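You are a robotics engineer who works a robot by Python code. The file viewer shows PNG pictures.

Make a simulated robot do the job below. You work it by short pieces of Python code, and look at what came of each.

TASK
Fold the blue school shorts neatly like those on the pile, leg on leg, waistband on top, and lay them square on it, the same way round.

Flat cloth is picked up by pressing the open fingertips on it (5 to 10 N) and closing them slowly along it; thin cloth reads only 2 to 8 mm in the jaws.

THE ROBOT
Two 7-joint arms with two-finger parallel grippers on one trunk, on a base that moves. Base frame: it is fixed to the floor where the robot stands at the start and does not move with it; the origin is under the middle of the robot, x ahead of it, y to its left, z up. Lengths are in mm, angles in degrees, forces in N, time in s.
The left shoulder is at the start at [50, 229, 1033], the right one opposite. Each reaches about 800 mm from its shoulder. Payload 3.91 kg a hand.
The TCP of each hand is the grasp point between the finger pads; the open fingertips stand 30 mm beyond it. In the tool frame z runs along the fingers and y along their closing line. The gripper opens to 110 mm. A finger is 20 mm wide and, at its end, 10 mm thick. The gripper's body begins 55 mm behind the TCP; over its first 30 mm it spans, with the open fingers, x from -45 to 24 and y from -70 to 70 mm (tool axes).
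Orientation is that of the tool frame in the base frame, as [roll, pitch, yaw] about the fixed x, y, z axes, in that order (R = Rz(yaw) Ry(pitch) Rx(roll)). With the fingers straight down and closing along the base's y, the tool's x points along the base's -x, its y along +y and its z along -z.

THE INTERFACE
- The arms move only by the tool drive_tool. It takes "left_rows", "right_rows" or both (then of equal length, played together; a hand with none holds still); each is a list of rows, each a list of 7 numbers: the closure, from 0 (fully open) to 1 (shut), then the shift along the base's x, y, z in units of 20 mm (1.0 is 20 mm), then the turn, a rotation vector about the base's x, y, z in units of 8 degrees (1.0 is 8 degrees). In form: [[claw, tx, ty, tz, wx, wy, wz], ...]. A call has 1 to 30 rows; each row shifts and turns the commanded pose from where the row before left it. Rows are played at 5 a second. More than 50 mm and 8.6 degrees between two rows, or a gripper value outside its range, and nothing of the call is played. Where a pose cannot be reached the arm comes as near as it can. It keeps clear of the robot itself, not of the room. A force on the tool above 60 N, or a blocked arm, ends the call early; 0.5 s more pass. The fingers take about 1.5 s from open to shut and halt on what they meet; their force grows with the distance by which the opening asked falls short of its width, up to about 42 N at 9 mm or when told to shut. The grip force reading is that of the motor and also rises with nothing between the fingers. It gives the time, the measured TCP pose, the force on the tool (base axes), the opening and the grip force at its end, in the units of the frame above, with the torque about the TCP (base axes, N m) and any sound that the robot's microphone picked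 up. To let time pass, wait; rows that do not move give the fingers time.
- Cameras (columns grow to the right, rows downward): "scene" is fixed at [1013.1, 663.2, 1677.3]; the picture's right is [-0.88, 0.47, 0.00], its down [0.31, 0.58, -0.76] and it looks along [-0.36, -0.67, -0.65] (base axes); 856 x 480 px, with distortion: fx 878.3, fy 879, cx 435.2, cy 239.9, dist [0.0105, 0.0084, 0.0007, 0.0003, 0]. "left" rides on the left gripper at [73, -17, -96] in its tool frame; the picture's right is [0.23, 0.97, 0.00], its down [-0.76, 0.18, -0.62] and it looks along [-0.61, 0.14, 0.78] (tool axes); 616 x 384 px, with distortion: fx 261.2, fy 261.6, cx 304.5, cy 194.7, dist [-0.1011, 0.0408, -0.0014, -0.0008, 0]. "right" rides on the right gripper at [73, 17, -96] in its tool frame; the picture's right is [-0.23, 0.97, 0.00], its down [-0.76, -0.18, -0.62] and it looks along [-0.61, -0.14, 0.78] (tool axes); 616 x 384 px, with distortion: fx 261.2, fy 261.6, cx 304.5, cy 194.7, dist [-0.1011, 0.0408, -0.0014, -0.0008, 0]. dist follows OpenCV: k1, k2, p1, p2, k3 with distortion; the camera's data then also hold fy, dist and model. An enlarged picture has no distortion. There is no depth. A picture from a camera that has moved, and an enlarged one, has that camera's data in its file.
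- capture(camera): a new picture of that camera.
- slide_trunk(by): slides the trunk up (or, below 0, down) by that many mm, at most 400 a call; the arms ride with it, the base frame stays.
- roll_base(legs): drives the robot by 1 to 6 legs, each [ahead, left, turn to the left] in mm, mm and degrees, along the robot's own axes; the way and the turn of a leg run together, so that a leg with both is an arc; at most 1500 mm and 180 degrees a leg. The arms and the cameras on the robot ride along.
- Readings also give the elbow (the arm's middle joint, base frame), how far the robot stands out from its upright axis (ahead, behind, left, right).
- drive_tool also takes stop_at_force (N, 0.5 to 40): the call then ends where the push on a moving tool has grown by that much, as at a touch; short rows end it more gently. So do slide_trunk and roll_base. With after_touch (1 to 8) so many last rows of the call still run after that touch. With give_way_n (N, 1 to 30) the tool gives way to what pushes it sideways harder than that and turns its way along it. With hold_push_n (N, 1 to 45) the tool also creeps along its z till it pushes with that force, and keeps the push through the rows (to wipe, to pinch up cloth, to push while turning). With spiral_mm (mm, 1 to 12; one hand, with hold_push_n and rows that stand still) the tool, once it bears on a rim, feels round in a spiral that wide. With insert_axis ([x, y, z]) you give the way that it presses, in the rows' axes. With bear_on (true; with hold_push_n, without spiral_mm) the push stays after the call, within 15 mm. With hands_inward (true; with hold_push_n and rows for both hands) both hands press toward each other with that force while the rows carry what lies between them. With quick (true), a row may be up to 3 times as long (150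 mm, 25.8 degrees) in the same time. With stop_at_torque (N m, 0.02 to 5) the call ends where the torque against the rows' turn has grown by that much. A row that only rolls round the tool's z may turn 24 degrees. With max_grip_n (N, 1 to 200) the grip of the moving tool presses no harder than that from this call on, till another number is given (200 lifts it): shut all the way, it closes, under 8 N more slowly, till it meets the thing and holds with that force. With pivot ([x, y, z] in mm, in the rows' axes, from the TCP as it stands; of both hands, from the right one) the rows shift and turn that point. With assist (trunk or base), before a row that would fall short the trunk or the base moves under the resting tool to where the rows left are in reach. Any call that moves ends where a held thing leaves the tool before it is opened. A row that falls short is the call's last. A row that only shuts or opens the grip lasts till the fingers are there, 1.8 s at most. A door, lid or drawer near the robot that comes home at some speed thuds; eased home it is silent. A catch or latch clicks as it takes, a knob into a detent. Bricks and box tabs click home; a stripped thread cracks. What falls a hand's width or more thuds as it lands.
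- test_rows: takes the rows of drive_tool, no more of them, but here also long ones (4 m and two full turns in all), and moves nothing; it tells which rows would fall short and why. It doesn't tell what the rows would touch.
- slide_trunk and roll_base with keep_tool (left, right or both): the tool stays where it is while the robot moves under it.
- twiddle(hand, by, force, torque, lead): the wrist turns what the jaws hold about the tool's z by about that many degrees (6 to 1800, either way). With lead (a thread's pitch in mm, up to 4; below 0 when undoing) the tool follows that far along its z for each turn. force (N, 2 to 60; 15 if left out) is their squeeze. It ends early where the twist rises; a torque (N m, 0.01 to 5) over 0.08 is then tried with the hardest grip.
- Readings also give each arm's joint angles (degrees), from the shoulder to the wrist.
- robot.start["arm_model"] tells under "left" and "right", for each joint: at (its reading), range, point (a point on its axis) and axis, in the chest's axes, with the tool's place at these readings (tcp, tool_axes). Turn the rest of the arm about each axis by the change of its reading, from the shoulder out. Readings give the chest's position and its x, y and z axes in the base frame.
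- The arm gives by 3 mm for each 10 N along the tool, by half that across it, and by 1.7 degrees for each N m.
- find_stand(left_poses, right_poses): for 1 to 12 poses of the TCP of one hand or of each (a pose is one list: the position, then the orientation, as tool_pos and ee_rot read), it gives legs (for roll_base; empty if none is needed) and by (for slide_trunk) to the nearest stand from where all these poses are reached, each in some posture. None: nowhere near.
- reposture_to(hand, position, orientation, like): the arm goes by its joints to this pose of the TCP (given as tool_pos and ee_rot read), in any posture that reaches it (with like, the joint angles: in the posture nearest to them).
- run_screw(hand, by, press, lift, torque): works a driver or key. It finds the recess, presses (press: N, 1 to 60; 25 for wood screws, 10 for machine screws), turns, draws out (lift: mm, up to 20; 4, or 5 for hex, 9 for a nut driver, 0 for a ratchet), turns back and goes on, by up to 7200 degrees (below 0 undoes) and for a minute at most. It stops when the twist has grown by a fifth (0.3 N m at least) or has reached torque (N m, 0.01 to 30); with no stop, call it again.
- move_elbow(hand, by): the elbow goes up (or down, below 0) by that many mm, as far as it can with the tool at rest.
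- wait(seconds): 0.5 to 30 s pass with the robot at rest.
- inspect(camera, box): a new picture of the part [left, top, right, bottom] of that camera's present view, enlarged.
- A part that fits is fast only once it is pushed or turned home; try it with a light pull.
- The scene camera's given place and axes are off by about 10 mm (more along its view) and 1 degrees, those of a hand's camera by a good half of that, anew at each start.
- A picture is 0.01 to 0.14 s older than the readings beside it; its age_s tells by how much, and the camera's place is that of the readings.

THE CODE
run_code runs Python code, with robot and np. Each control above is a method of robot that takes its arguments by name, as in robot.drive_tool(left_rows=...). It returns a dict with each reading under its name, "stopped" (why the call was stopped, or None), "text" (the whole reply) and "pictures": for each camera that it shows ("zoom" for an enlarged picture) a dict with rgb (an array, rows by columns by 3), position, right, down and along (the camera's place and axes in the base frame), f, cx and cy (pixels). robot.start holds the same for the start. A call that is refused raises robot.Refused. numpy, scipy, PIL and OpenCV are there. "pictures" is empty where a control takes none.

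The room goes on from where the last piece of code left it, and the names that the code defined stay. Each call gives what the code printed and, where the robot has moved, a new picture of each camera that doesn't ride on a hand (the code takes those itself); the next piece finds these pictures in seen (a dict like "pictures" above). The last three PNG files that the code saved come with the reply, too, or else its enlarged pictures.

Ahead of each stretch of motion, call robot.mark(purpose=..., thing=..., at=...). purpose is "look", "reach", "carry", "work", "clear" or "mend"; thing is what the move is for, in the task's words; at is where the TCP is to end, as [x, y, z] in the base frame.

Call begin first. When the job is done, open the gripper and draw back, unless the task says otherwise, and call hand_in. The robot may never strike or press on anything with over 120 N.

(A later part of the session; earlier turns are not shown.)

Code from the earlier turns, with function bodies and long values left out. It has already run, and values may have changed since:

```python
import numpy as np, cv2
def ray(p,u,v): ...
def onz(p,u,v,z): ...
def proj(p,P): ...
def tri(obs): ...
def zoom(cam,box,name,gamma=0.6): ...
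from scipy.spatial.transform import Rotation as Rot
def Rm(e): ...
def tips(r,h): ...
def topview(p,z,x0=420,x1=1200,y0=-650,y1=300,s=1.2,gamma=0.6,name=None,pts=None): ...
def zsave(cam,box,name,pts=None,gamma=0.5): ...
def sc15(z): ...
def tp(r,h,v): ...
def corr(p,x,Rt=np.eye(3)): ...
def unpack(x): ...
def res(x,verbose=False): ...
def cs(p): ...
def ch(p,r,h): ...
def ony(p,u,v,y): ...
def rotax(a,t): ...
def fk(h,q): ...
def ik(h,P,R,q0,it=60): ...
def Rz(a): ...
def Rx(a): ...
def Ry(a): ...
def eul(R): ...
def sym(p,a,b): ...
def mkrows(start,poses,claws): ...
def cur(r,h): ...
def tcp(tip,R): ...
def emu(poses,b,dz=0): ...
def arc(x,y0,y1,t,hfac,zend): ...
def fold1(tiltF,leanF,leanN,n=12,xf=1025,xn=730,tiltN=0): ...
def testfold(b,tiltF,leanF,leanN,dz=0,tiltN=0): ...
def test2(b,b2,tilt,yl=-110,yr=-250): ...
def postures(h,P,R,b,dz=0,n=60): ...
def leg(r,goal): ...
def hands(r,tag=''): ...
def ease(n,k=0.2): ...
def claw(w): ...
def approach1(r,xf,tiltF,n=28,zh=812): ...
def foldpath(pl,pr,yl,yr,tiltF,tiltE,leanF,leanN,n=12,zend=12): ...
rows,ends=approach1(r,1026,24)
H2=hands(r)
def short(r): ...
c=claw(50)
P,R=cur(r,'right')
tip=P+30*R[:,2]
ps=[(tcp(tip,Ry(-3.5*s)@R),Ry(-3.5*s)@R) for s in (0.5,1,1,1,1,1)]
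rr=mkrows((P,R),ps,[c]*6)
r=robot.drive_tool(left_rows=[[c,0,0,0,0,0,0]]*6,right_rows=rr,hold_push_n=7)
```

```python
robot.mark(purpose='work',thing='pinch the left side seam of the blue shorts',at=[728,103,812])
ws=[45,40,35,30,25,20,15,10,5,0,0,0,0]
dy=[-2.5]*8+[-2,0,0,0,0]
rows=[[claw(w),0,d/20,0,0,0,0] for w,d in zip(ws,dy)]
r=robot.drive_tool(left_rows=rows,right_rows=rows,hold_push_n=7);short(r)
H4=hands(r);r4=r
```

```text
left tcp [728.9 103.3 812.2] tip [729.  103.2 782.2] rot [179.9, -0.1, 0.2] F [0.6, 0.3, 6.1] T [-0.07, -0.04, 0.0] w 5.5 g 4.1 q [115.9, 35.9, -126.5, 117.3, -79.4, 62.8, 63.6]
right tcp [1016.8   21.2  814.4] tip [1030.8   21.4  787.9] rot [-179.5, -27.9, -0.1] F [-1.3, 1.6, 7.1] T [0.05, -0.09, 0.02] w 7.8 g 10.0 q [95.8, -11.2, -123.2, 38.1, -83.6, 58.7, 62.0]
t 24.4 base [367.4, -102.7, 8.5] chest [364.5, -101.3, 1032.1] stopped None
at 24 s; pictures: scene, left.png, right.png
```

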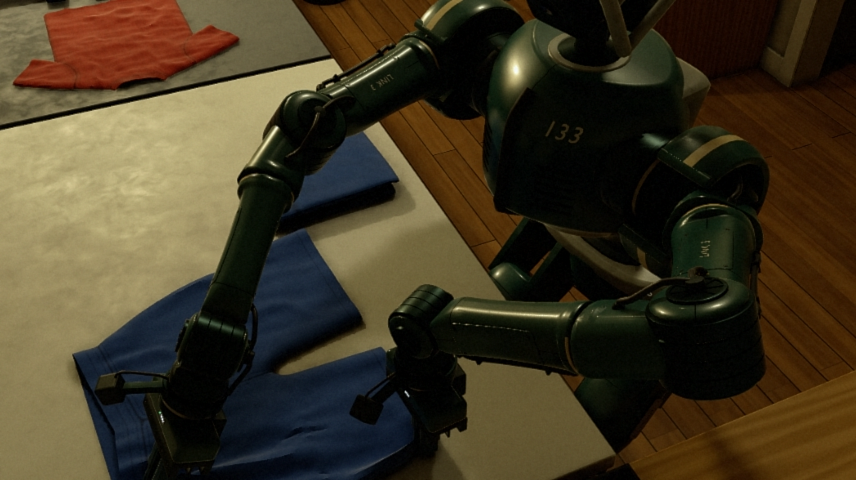

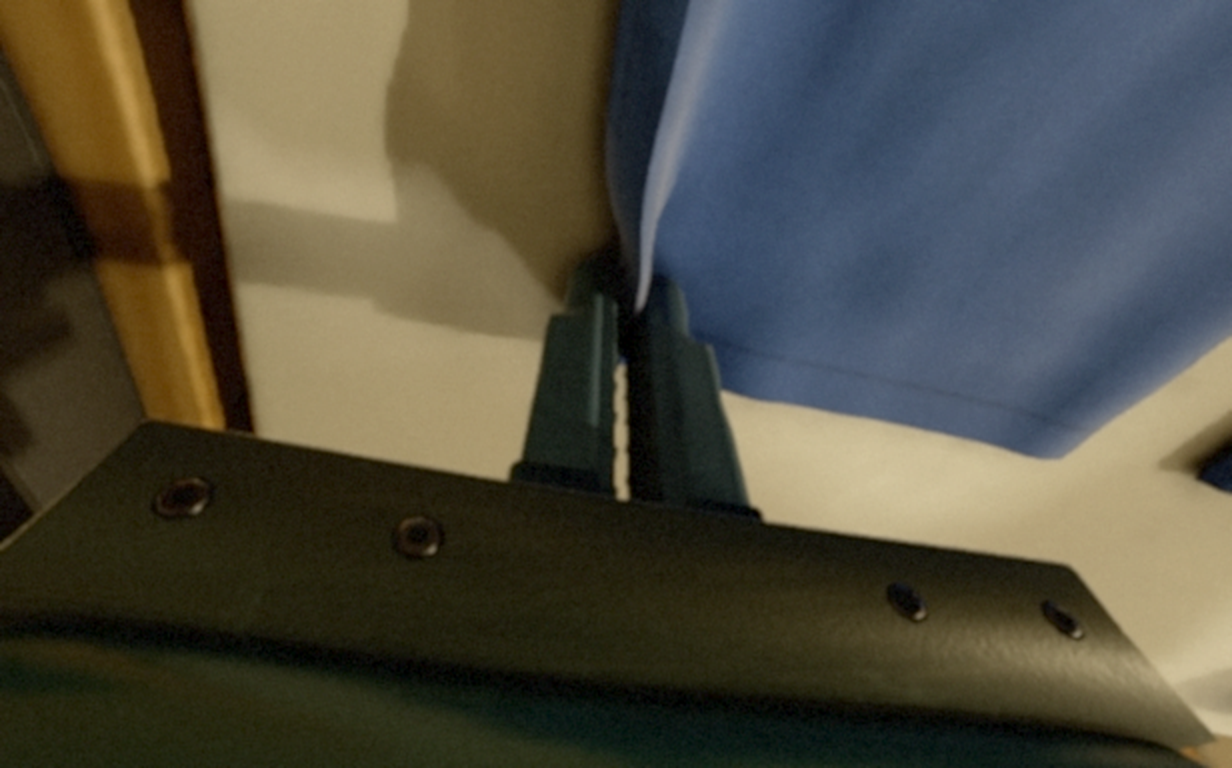

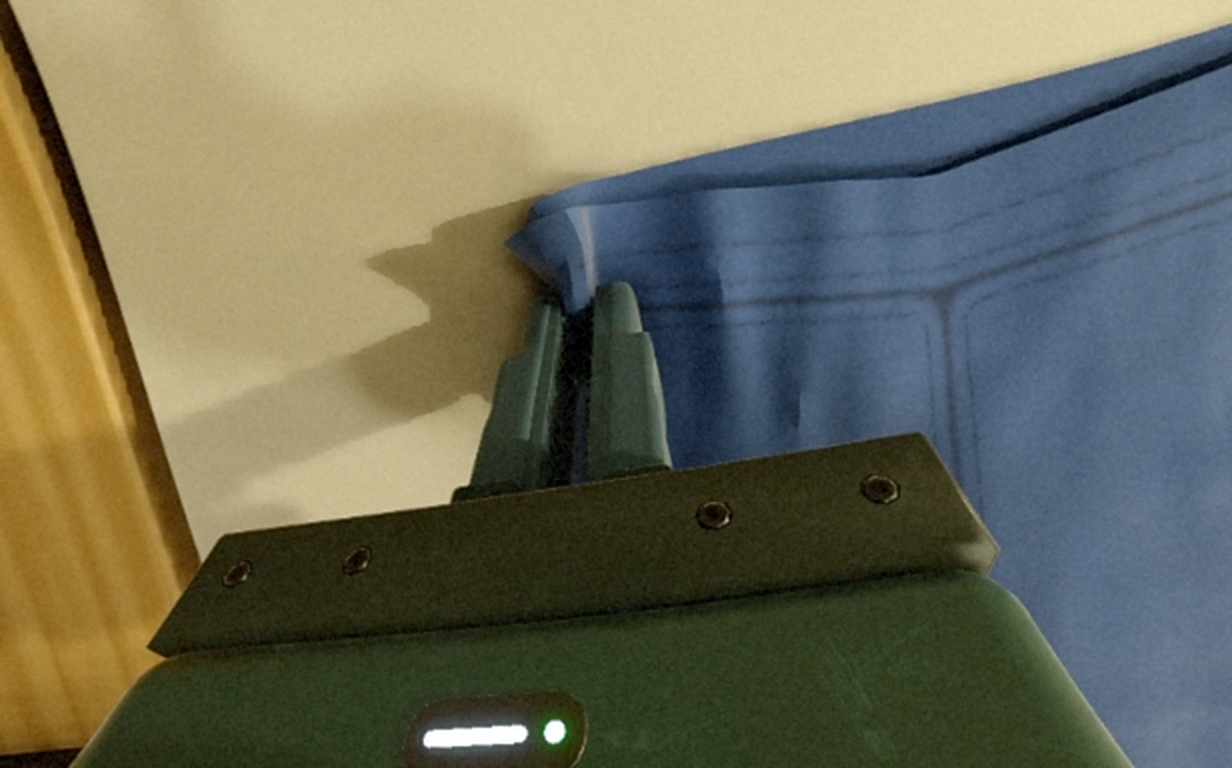

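```python
def tipof(r,h):
    P,R=cur(r,h);return P+30*R[:,2]
def arcseg(r,h,yc,y1,z1,dx,lean,n):
    P,R=cur(r,h);T=P+30*R[:,2]; zb=785 if h=='left' else 789
    a0=np.arctan2(T[2]-zb,T[1]-yc);r0=np.hypot(T[2]-zb,T[1]-yc)
    a1=np.arctan2(z1-zb,y1-yc);r1_=np.hypot(z1-zb,y1-yc)
    if a1<-1: a1+=2*np.pi
    ps=[]
    for s in ease(n,0.2):
        a=a0+(a1-a0)*s;rad=r0+(r1_-r0)*s-0.05*r0*np.sin(np.pi*s)
        Rn=Rx(lean*s)@R
        ps.append((tcp([T[0]+dx*s,yc+rad*np.cos(a),zb+rad*np.sin(a)],Rn),Rn))
    return ps
L=arcseg(r,'left',-88,-22,785+172,6,12,14);Rr=arcseg(r,'right',-88,-26,789+84,4,20,14)
rows=dict(left_rows=mkrows(cur(r,'left'),L,[1]*30),right_rows=mkrows(cur(r,'right'),Rr,[1]*30))
t=robot.test_rows(**rows)['text'];print(t)
if 'every row' in t:
    robot.mark(purpose='work',thing='fold the left leg of the blue shorts onto the right leg',at=[729,-281,826])
    r=robot.drive_tool(**rows);short(r)
    H5=hands(r);r5=r
```

```text
every row is in reach
left tcp [733.4 -28.5 982.4] tip [733.5 -22.3 953. ] rot [-168.1, -0.2, -0.1] F [0.3, 0.9, -1.0] T [-0.16, -0.1, -0.04] w 3.5 g 42.3 q [130.5, 9.5, -108.9, 98.8, -55.5, 87.2, 69.3]
right tcp [1022.3  -36.1  892.9] tip [1036.1  -27.   867.9] rot [-157.6, -25.7, -10.1] F [-1.9, 0.0, -0.4] T [0.03, -0.05, -0.03] w 6.8 g 5.8 q [106.2, 12.6, -116.2, 65.3, -81.9, 46.6, 67.9]
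t 27.6 base [367.4, -102.7, 8.5] chest [365.7, -101.4, 1032.7] stopped None
at 28 s; pictures: scene, left.png, right.png
```

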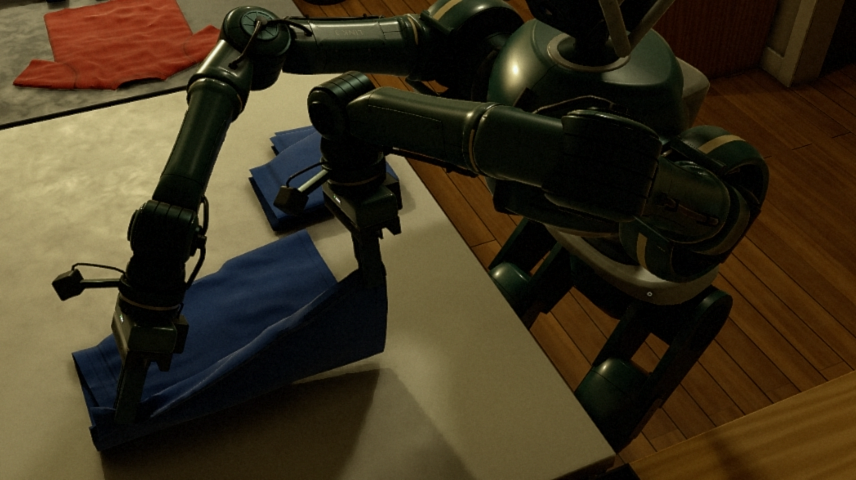

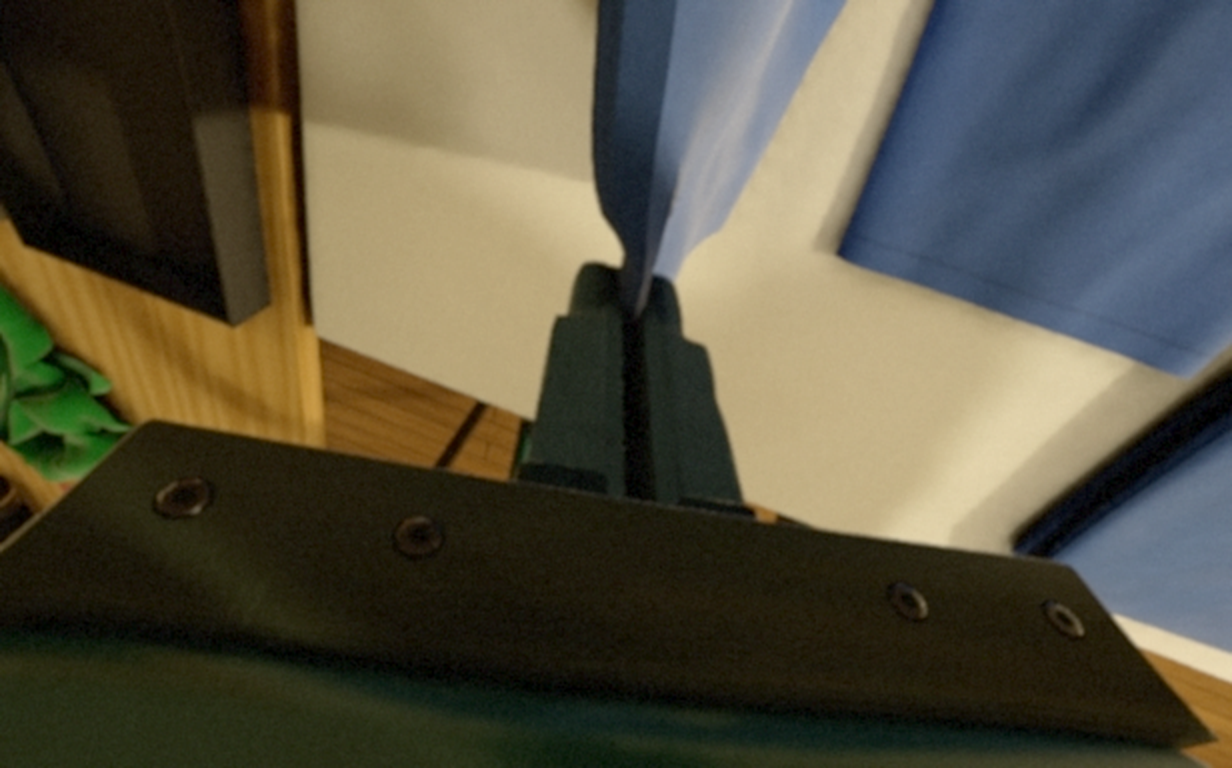

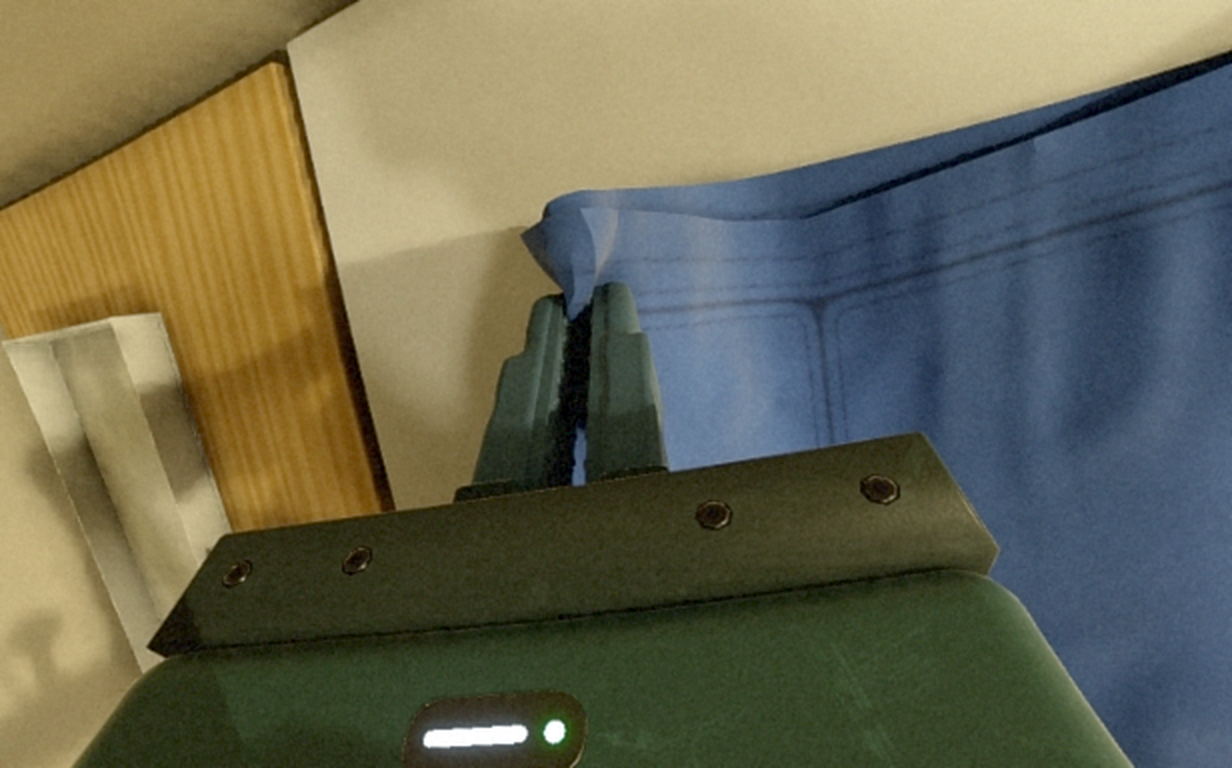

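```python
Z5=cs(zsave('scene',[50,220,460,480],'a.png',gamma=0.45))
print(r['text'][:1500])
```

```text
time: 27.6
left_tool_pos: [733.4, -28.5, 982.4]
left_ee_rot: [-168.1, -0.2, -0.1]
left_contact_force: [0.3, 0.9, -1.0]
left_torque: [-0.16, -0.1, -0.04]
left_width: 3.5
left_grasp_force: 42.3
left_joint angles: [130.5, 9.5, -108.9, 98.8, -55.5, 87.2, 69.3]
left_elbow: [611.9, 201.1, 1228.3]
right_tool_pos: [1022.3, -36.1, 892.9]
right_ee_rot: [-157.6, -25.7, -10.1]
right_contact_force: [-1.9, 0.0, -0.4]
right_torque: [0.03, -0.05, -0.03]
right_width: 6.8
right_grasp_force: 5.8
right_joint angles: [106.2, 12.6, -116.2, 65.3, -81.9, 46.6, 67.9]
right_elbow: [751.1, -325.1, 1110.0]
left joints allow a turn about the tool's z of: [250.0, -130.0]
right joints allow a turn about the tool's z of: [120.0, -240.0]
trunk travel left (down, up): [-252.0, 251.0]
robot x, y, heading: [367.4, -102.7, 8.5]
stands out: [690.0, 300.0, 320.0, 350.0]
chest position: [365.7, -101.4, 1032.7]
chest axes: [[0.9885, 0.1514, 0.0], [-0.1514, 0.9885, -0.0001], [0.0, 0.0001, 1.0]]
stops so far: 1
at 28 s; pictures: a.png
```

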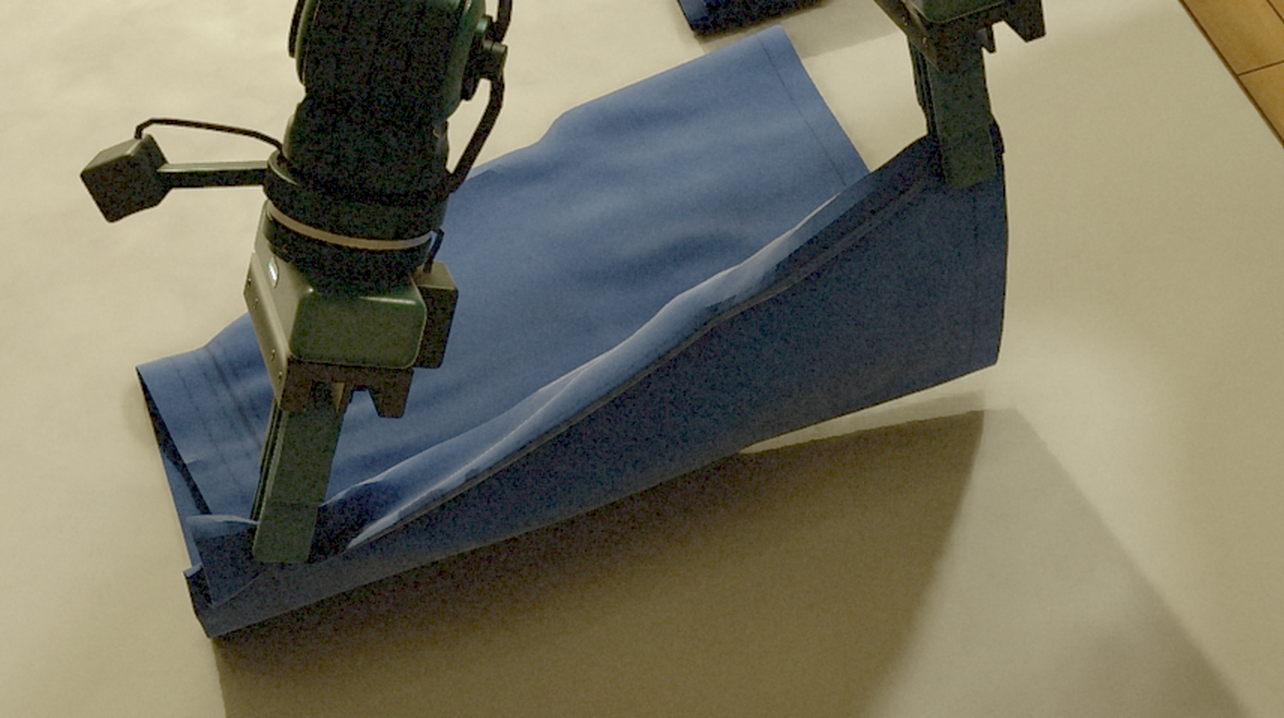

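```python
def onx(p,u,v,x):
    o,r_=ray(p,u,v); return o+r_*(x-o[0])/r_[0]
print('hanging hem corner',[onx(Z5,997,363,x).round() for x in (695,702,710)])
print('hemRo',onz(Z5,779,26,794).round(),'waistR',onz(Z5,136,367,797).round())
x,y,th=r['robot x, y, heading']
r=robot.roll_base(legs=[leg(r,(x-14,y-118,th))]);short(r)
H6=hands(r);r6=r
Z6=cs(zsave('scene',[40,180,440,480],'a.png',gamma=0.45))
```

```text
hanging hem corner [array([695., -76., 757.]), array([702., -60., 777.]), array([710., -42., 800.])]
hemRo [ 709. -319.  794.] waistR [1067. -229.  797.]
left tcp [ 720.1 -145.3  983.1] tip [ 720.3 -139.   953.8] rot [-167.9, -0.3, -0.1] F [0.3, 0.2, -1.0] T [-0.07, -0.1, -0.04] w 3.5 g 42.1 q [130.6, 9.4, -108.9, 98.7, -55.5, 87.2, 69.3]
right tcp [1008.6 -152.6  893.9] tip [1022.4 -143.4  868.9] rot [-157.5, -25.7, -10.1] F [-1.2, -0.5, 0.0] T [0.06, -0.01, 0.01] w 6.8 g 6.2 q [106.3, 12.7, -116.1, 65.4, -81.9, 46.7, 67.9]
t 29.5 base [348.8, -218.9, 8.9] chest [351.9, -218.7, 1032.7] stopped None
at 31 s; pictures: scene, left.png, right.png, a.png
```

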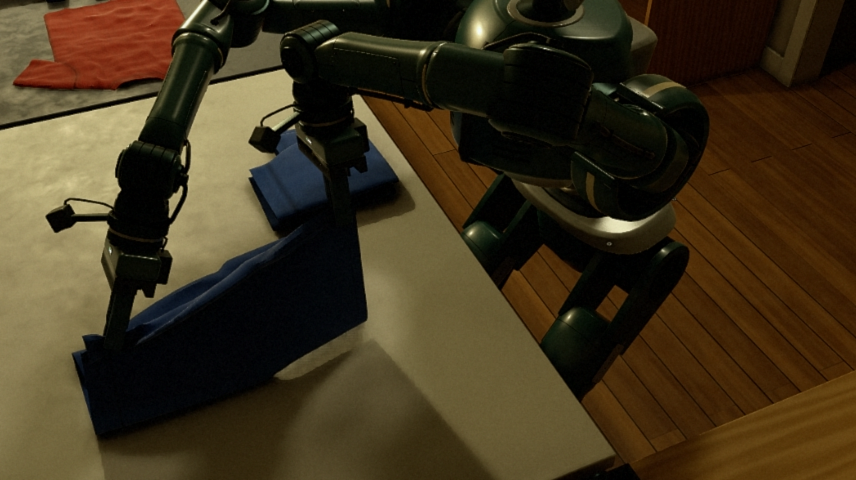

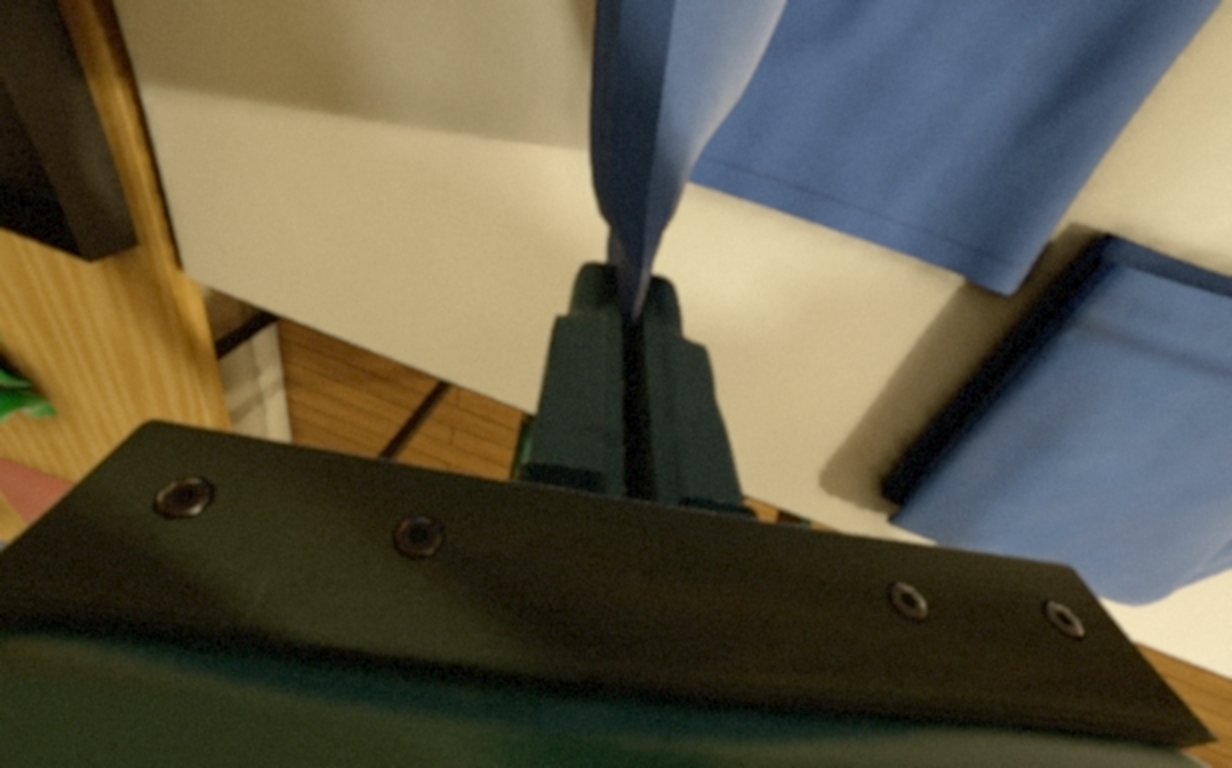

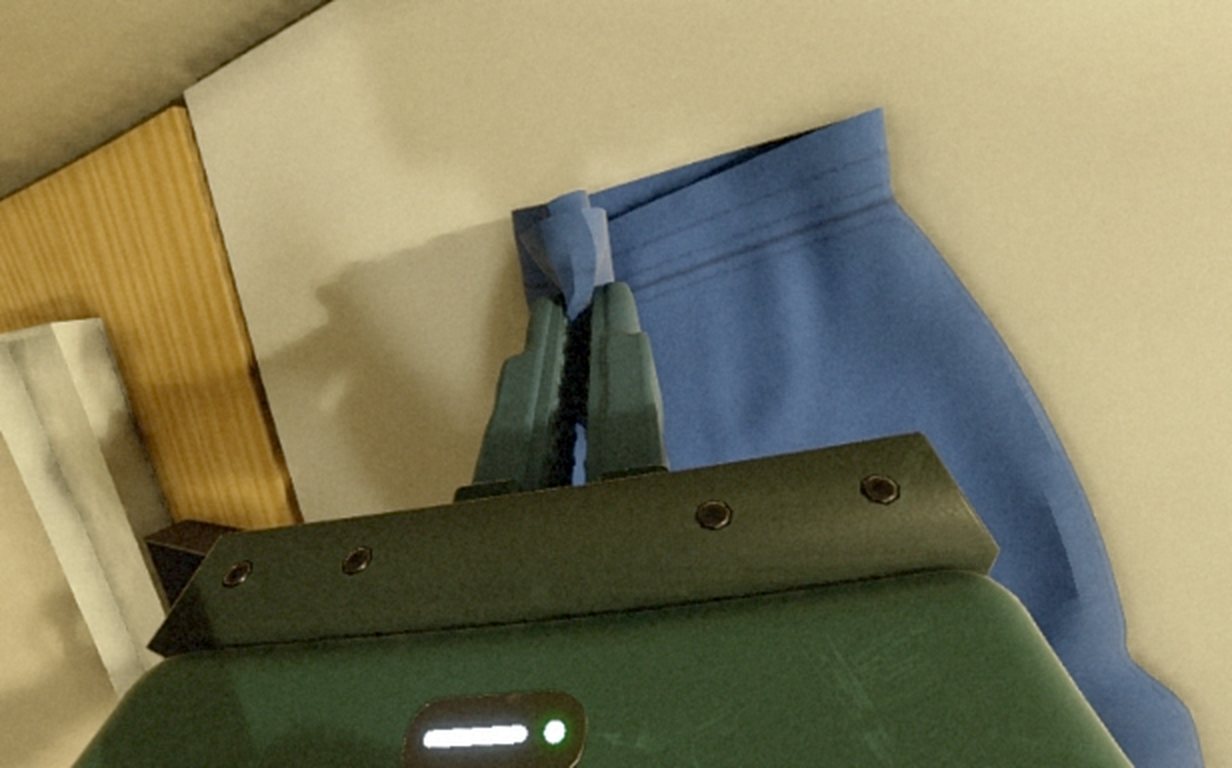

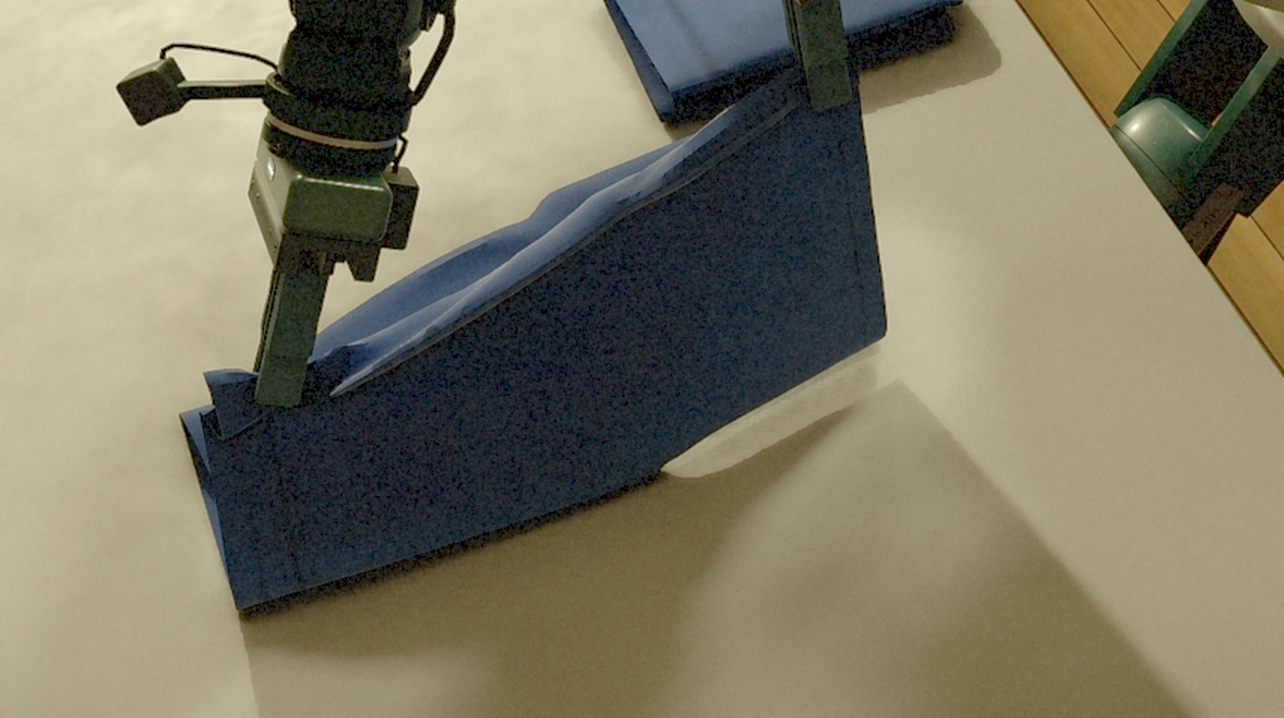

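```python
print('hang',[onx(Z6,886,332,x).round() for x in (698,703,708)])
print('hemRo',onz(H6['left'],1008/2,294/2,792).round(),onz(H6['left'],1060/2,215/2,792).round())
print('waistR',onz(H6['right'],881/2,108/2,795).round(),onz(H6['right'],892/2,198/2,795).round(),onz(H6['right'],960/2,280/2,793).round())
print('crotch',onz(Z6,662,469,789).round(),'waist fold',onz(Z6,238,609,789).round())
print('pile',onz(H6['left'],892/2,519/2,811).round(),onz(H6['left'],1140/2,603/2,811).round(),onz(H6['left'],1115/2,265/2,811).round())
def arcseg2(r,h,yc,zb,end,lean,n,sag=0.05):
    P,R=cur(r,h);T=P+30*R[:,2]
    a0=np.arctan2(T[2]-zb,T[1]-yc);r0=np.hypot(T[2]-zb,T[1]-yc)
    a1=np.arctan2(end[2]-zb,end[1]-yc);r1_=np.hypot(end[2]-zb,end[1]-yc)
    ps=[]
    for s in ease(n,0.25):
        a=a0+(a1-a0)*s;rad=r0+(r1_-r0)*s-sag*r0*np.sin(np.pi*s)
        Rn=Rx(lean*s)@R
        ps.append((tcp([T[0]+(end[0]-T[0])*min(1,2*s),yc+rad*np.cos(a),zb+rad*np.sin(a)],Rn),Rn))
    return ps
for ln,lf in[(23,25),(18,22),(13,20)]:
    L=arcseg2(r,'left',-88,790,[730,-277,805],ln,14);Rr=arcseg2(r,'right',-88,790,[1031,-188,811],lf,14)
    rows=dict(left_rows=mkrows(cur(r,'left'),L,[1]*30),right_rows=mkrows(cur(r,'right'),Rr,[1]*30))
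    print(ln,lf,robot.test_rows(**rows)['text'][:300])
print(np.array([P+30*R[:,2] for P,R in L]).round())
```

```text
hang [array([ 698., -120.,  781.]), array([ 703., -108.,  795.]), array([708., -96., 809.])]
hemRo [ 713. -324.  792.] [ 756. -321.  792.]
waistR [1073. -230.  795.] [1043. -230.  795.] [1012. -249.  793.]
crotch [848. -79. 789.] waist fold [1067.  -93.  789.]
pile [ 555. -346.  811.] [ 551. -534.  811.] [ 746. -346.  811.]
23 25 left hand would fall short: row 11, 12, 13 (row 11: joint 2, 6 at its end (1 is at the shoulder); short by 10.0 mm and 1.0 degrees; no clear posture reaches the last pose from here; it does with the base -71.0 mm ahead and -71.0 to the left; it does with the tool turned by [-11.0, -9.0, -6.0] degree
18 22 left hand would fall short: row 12, 13 (row 12: joint 2, 6 at its end (1 is at the shoulder); short by 4.0 mm and 0.0 degrees; no clear posture reaches the last pose from here; it does with the base -71.0 mm ahead and -71.0 to the left; it does with the tool turned by [0.0, -13.0, -8.0] degrees abou
13 20 every row is in reach
[[ 721. -143.  952.]
 [ 721. -151.  949.]
 [ 723. -163.  943.]
 [ 725. -179.  934.]
 [ 726. -194.  923.]
 [ 728. -209.  911.]
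 [ 730. -222.  897.]
 [ 730. -235.  883.]
 [ 730. -247.  867.]
 [ 730. -258.  851.]
 [ 730. -267.  832.]
 [ 730. -273.  819.]
 [ 730. -275.  810.]
 [ 730. -277.  805.]]
at 31 s; pictures: scene
```

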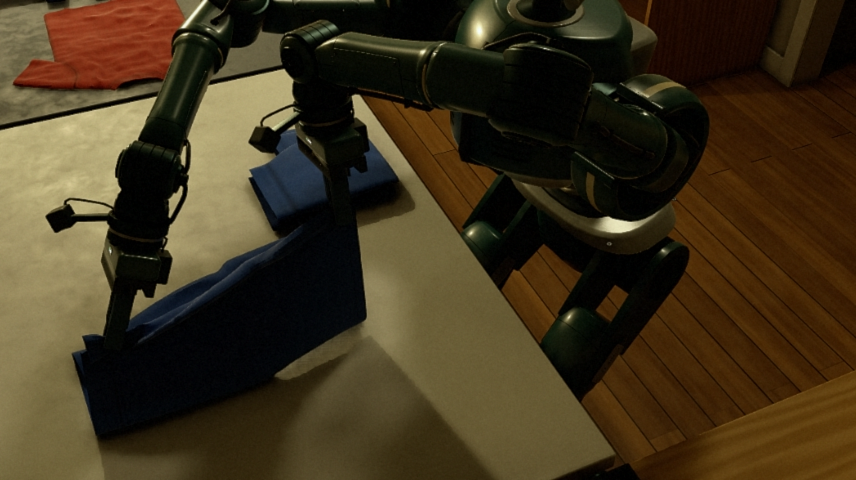

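```python
def lowest(P,R,w):
    body=[P+R@np.array([x,y,z]) for x in(-45,24) for y in(-70,70) for z in(-55,-85)]
    fing=[P+R@np.array([x,y,30]) for x in(-10,10) for y in(-w/2-10,w/2+10)]
    return min(body,key=lambda a:a[2]).round(),min(fing,key=lambda a:a[2]).round()
L=arcseg2(r,'left',-88,790,[730,-278,801],13,14);Rr=arcseg2(r,'right',-88,790,[1032,-187,807],18,14)
print(lowest(*L[-1],4),lowest(*Rr[-1],7))
rows=dict(left_rows=mkrows(cur(r,'left'),L,[1]*30),right_rows=mkrows(cur(r,'right'),Rr,[1]*30))
t=robot.test_rows(**rows)['text'];print(t)
if 'every row' in t:
    r=robot.drive_tool(**rows);short(r)
    H7=hands(r);r7=r
    Z7=cs(zsave('scene',[40,180,440,480],'a.png',gamma=0.45))
```

```text
(array([ 684., -377.,  848.]), array([ 720., -289.,  796.])) (array([ 953., -276.,  807.]), array([1023., -195.,  795.]))
every row is in reach
left tcp [ 729.6 -289.9  828.3] tip [ 729.8 -277.3  801.1] rot [-155.2, -0.4, 0.1] F [-0.6, 0.9, -0.4] T [-0.11, -0.1, -0.05] w 3.2 g 42.2 q [94.0, -23.3, -100.6, 67.2, -86.2, 104.7, 80.7]
right tcp [1017.9 -202.5  828. ] tip [1031.7 -186.   807.1] rot [-138.5, -21.3, -17.7] F [-1.0, -0.3, -0.1] T [0.03, -0.02, -0.02] w 6.8 g 6.2 q [94.7, 27.4, -112.4, 72.3, -81.4, 26.4, 62.1]
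t 34.0 base [348.8, -218.8, 8.9] chest [352.1, -217.9, 1033.0] stopped None
at 34 s; pictures: scene, left.png, right.png, a.png
```

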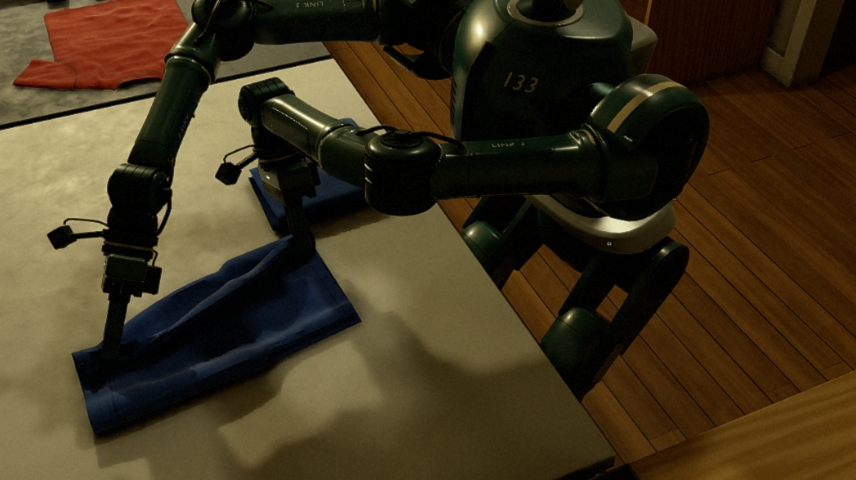

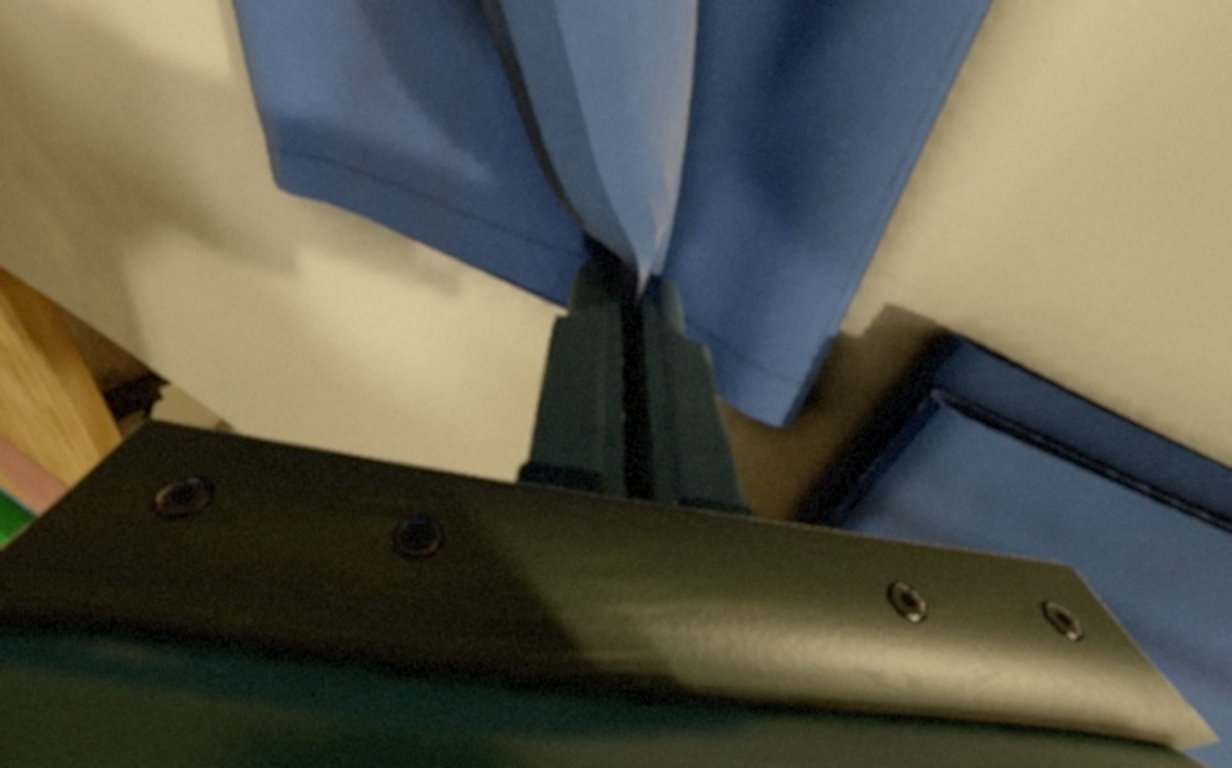

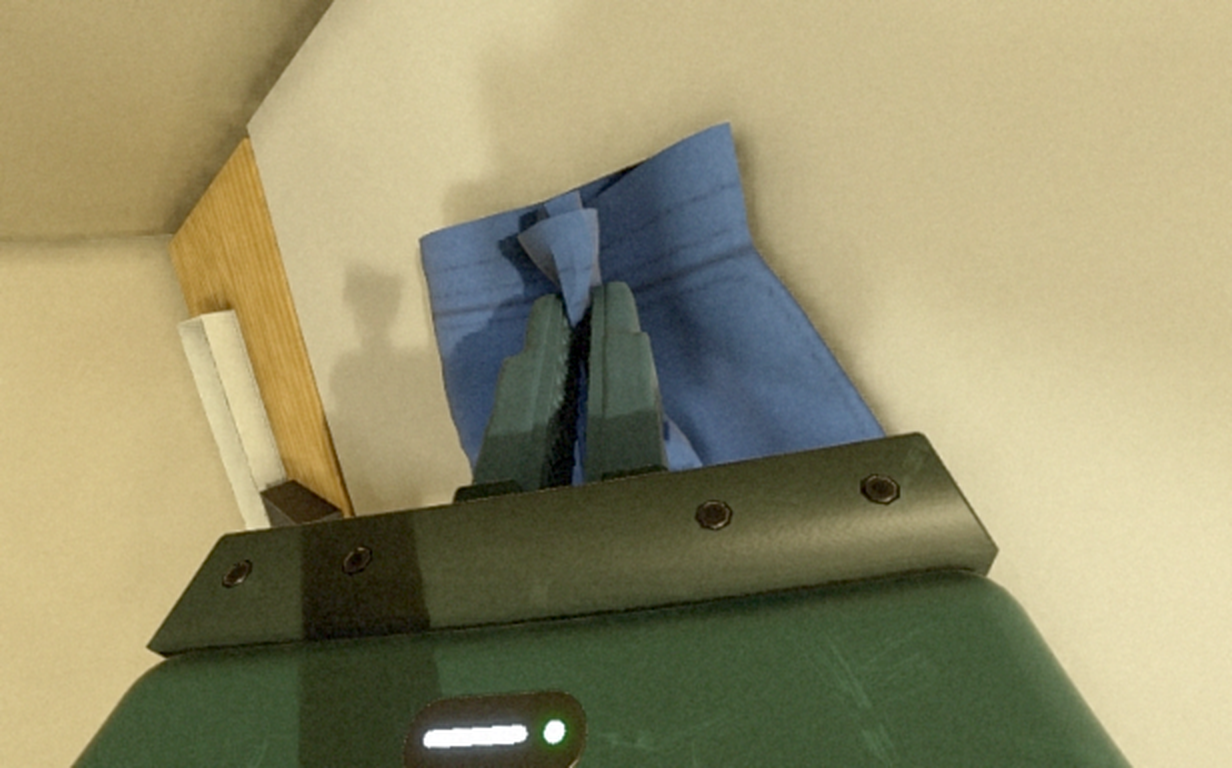

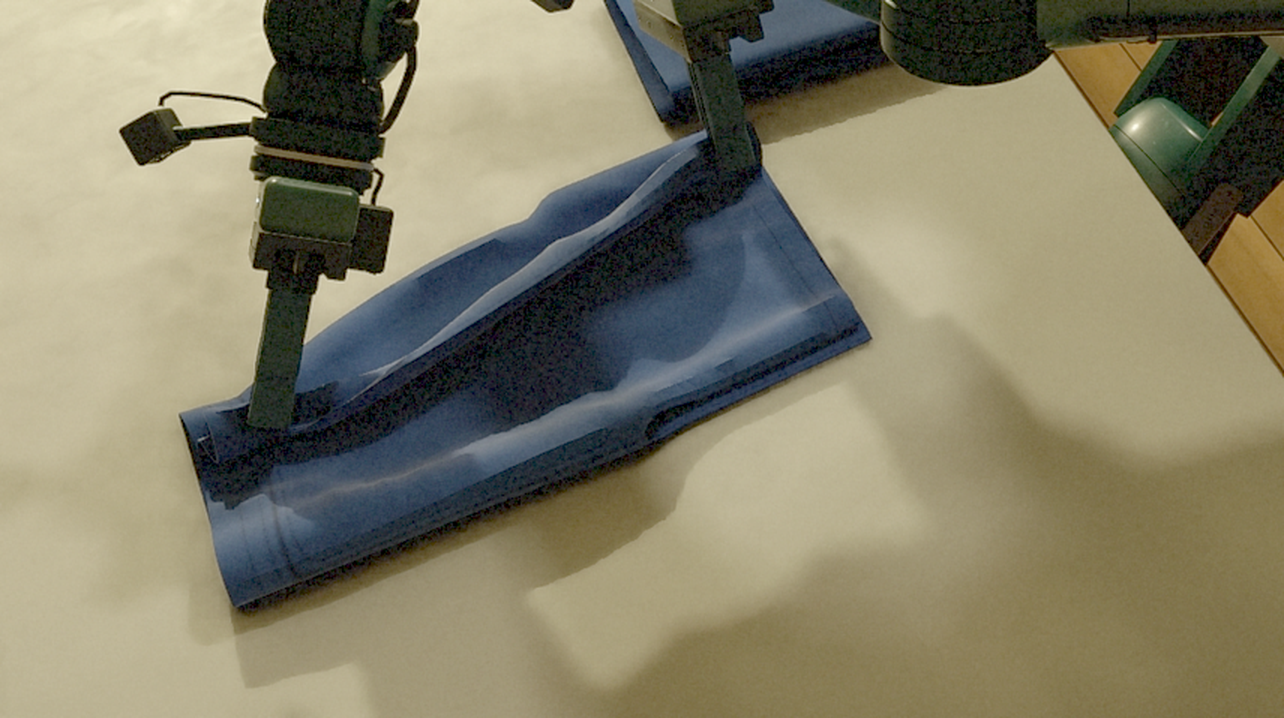

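```python
def glide(r,h,dtip,dR,n,k=0.25):
    P,R=cur(r,h);T=P+30*R[:,2];rv=Rot.from_matrix(dR).as_rotvec();ps=[]
    for s in ease(n,k):
        Rn=Rot.from_rotvec(rv*s).as_matrix()@R;ps.append((tcp(T+np.array(dtip)*s,Rn),Rn))
    return ps
robot.mark(purpose='clear',thing='let go of the folded-over leg',at=[730,-300,845])
ws=[10,18,26,34,42,48,48]
L=glide(r,'left',[0,-6,13],Rx(-6),7);Rr=glide(r,'right',[0,-6,16],Rx(-5),7)
rows=dict(left_rows=mkrows(cur(r,'left'),L,[claw(w) for w in ws]),right_rows=mkrows(cur(r,'right'),Rr,[claw(w+2) for w in ws]))
print(robot.test_rows(**rows)['text'])
r=robot.drive_tool(**rows);short(r)
H8=hands(r);r8=r
Z8=cs(zsave('scene',[40,180,440,480],'a.png',gamma=0.45))
```

```text
every row is in reach
left tcp [ 730.1 -293.2  842.2] tip [ 730.2 -283.4  813.9] rot [-160.9, -0.2, 0.2] F [-0.6, 0.7, -0.4] T [-0.07, -0.07, -0.04] w 48.2 g 0.1 q [95.0, -19.9, -97.3, 71.1, -85.5, 101.9, 81.5]
right tcp [1018.4 -207.3  845.4] tip [1032.3 -192.7  823.2] rot [-143.4, -22.8, -15.9] F [-0.5, -0.5, -0.4] T [0.08, -0.06, -0.02] w 50.0 g 0.0 q [98.5, 26.5, -113.8, 72.8, -82.6, 31.4, 63.8]
t 36.1 base [348.8, -218.8, 8.9] chest [352.2, -218.0, 1032.9] stopped None
at 36 s; pictures: scene, left.png, right.png, a.png
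```

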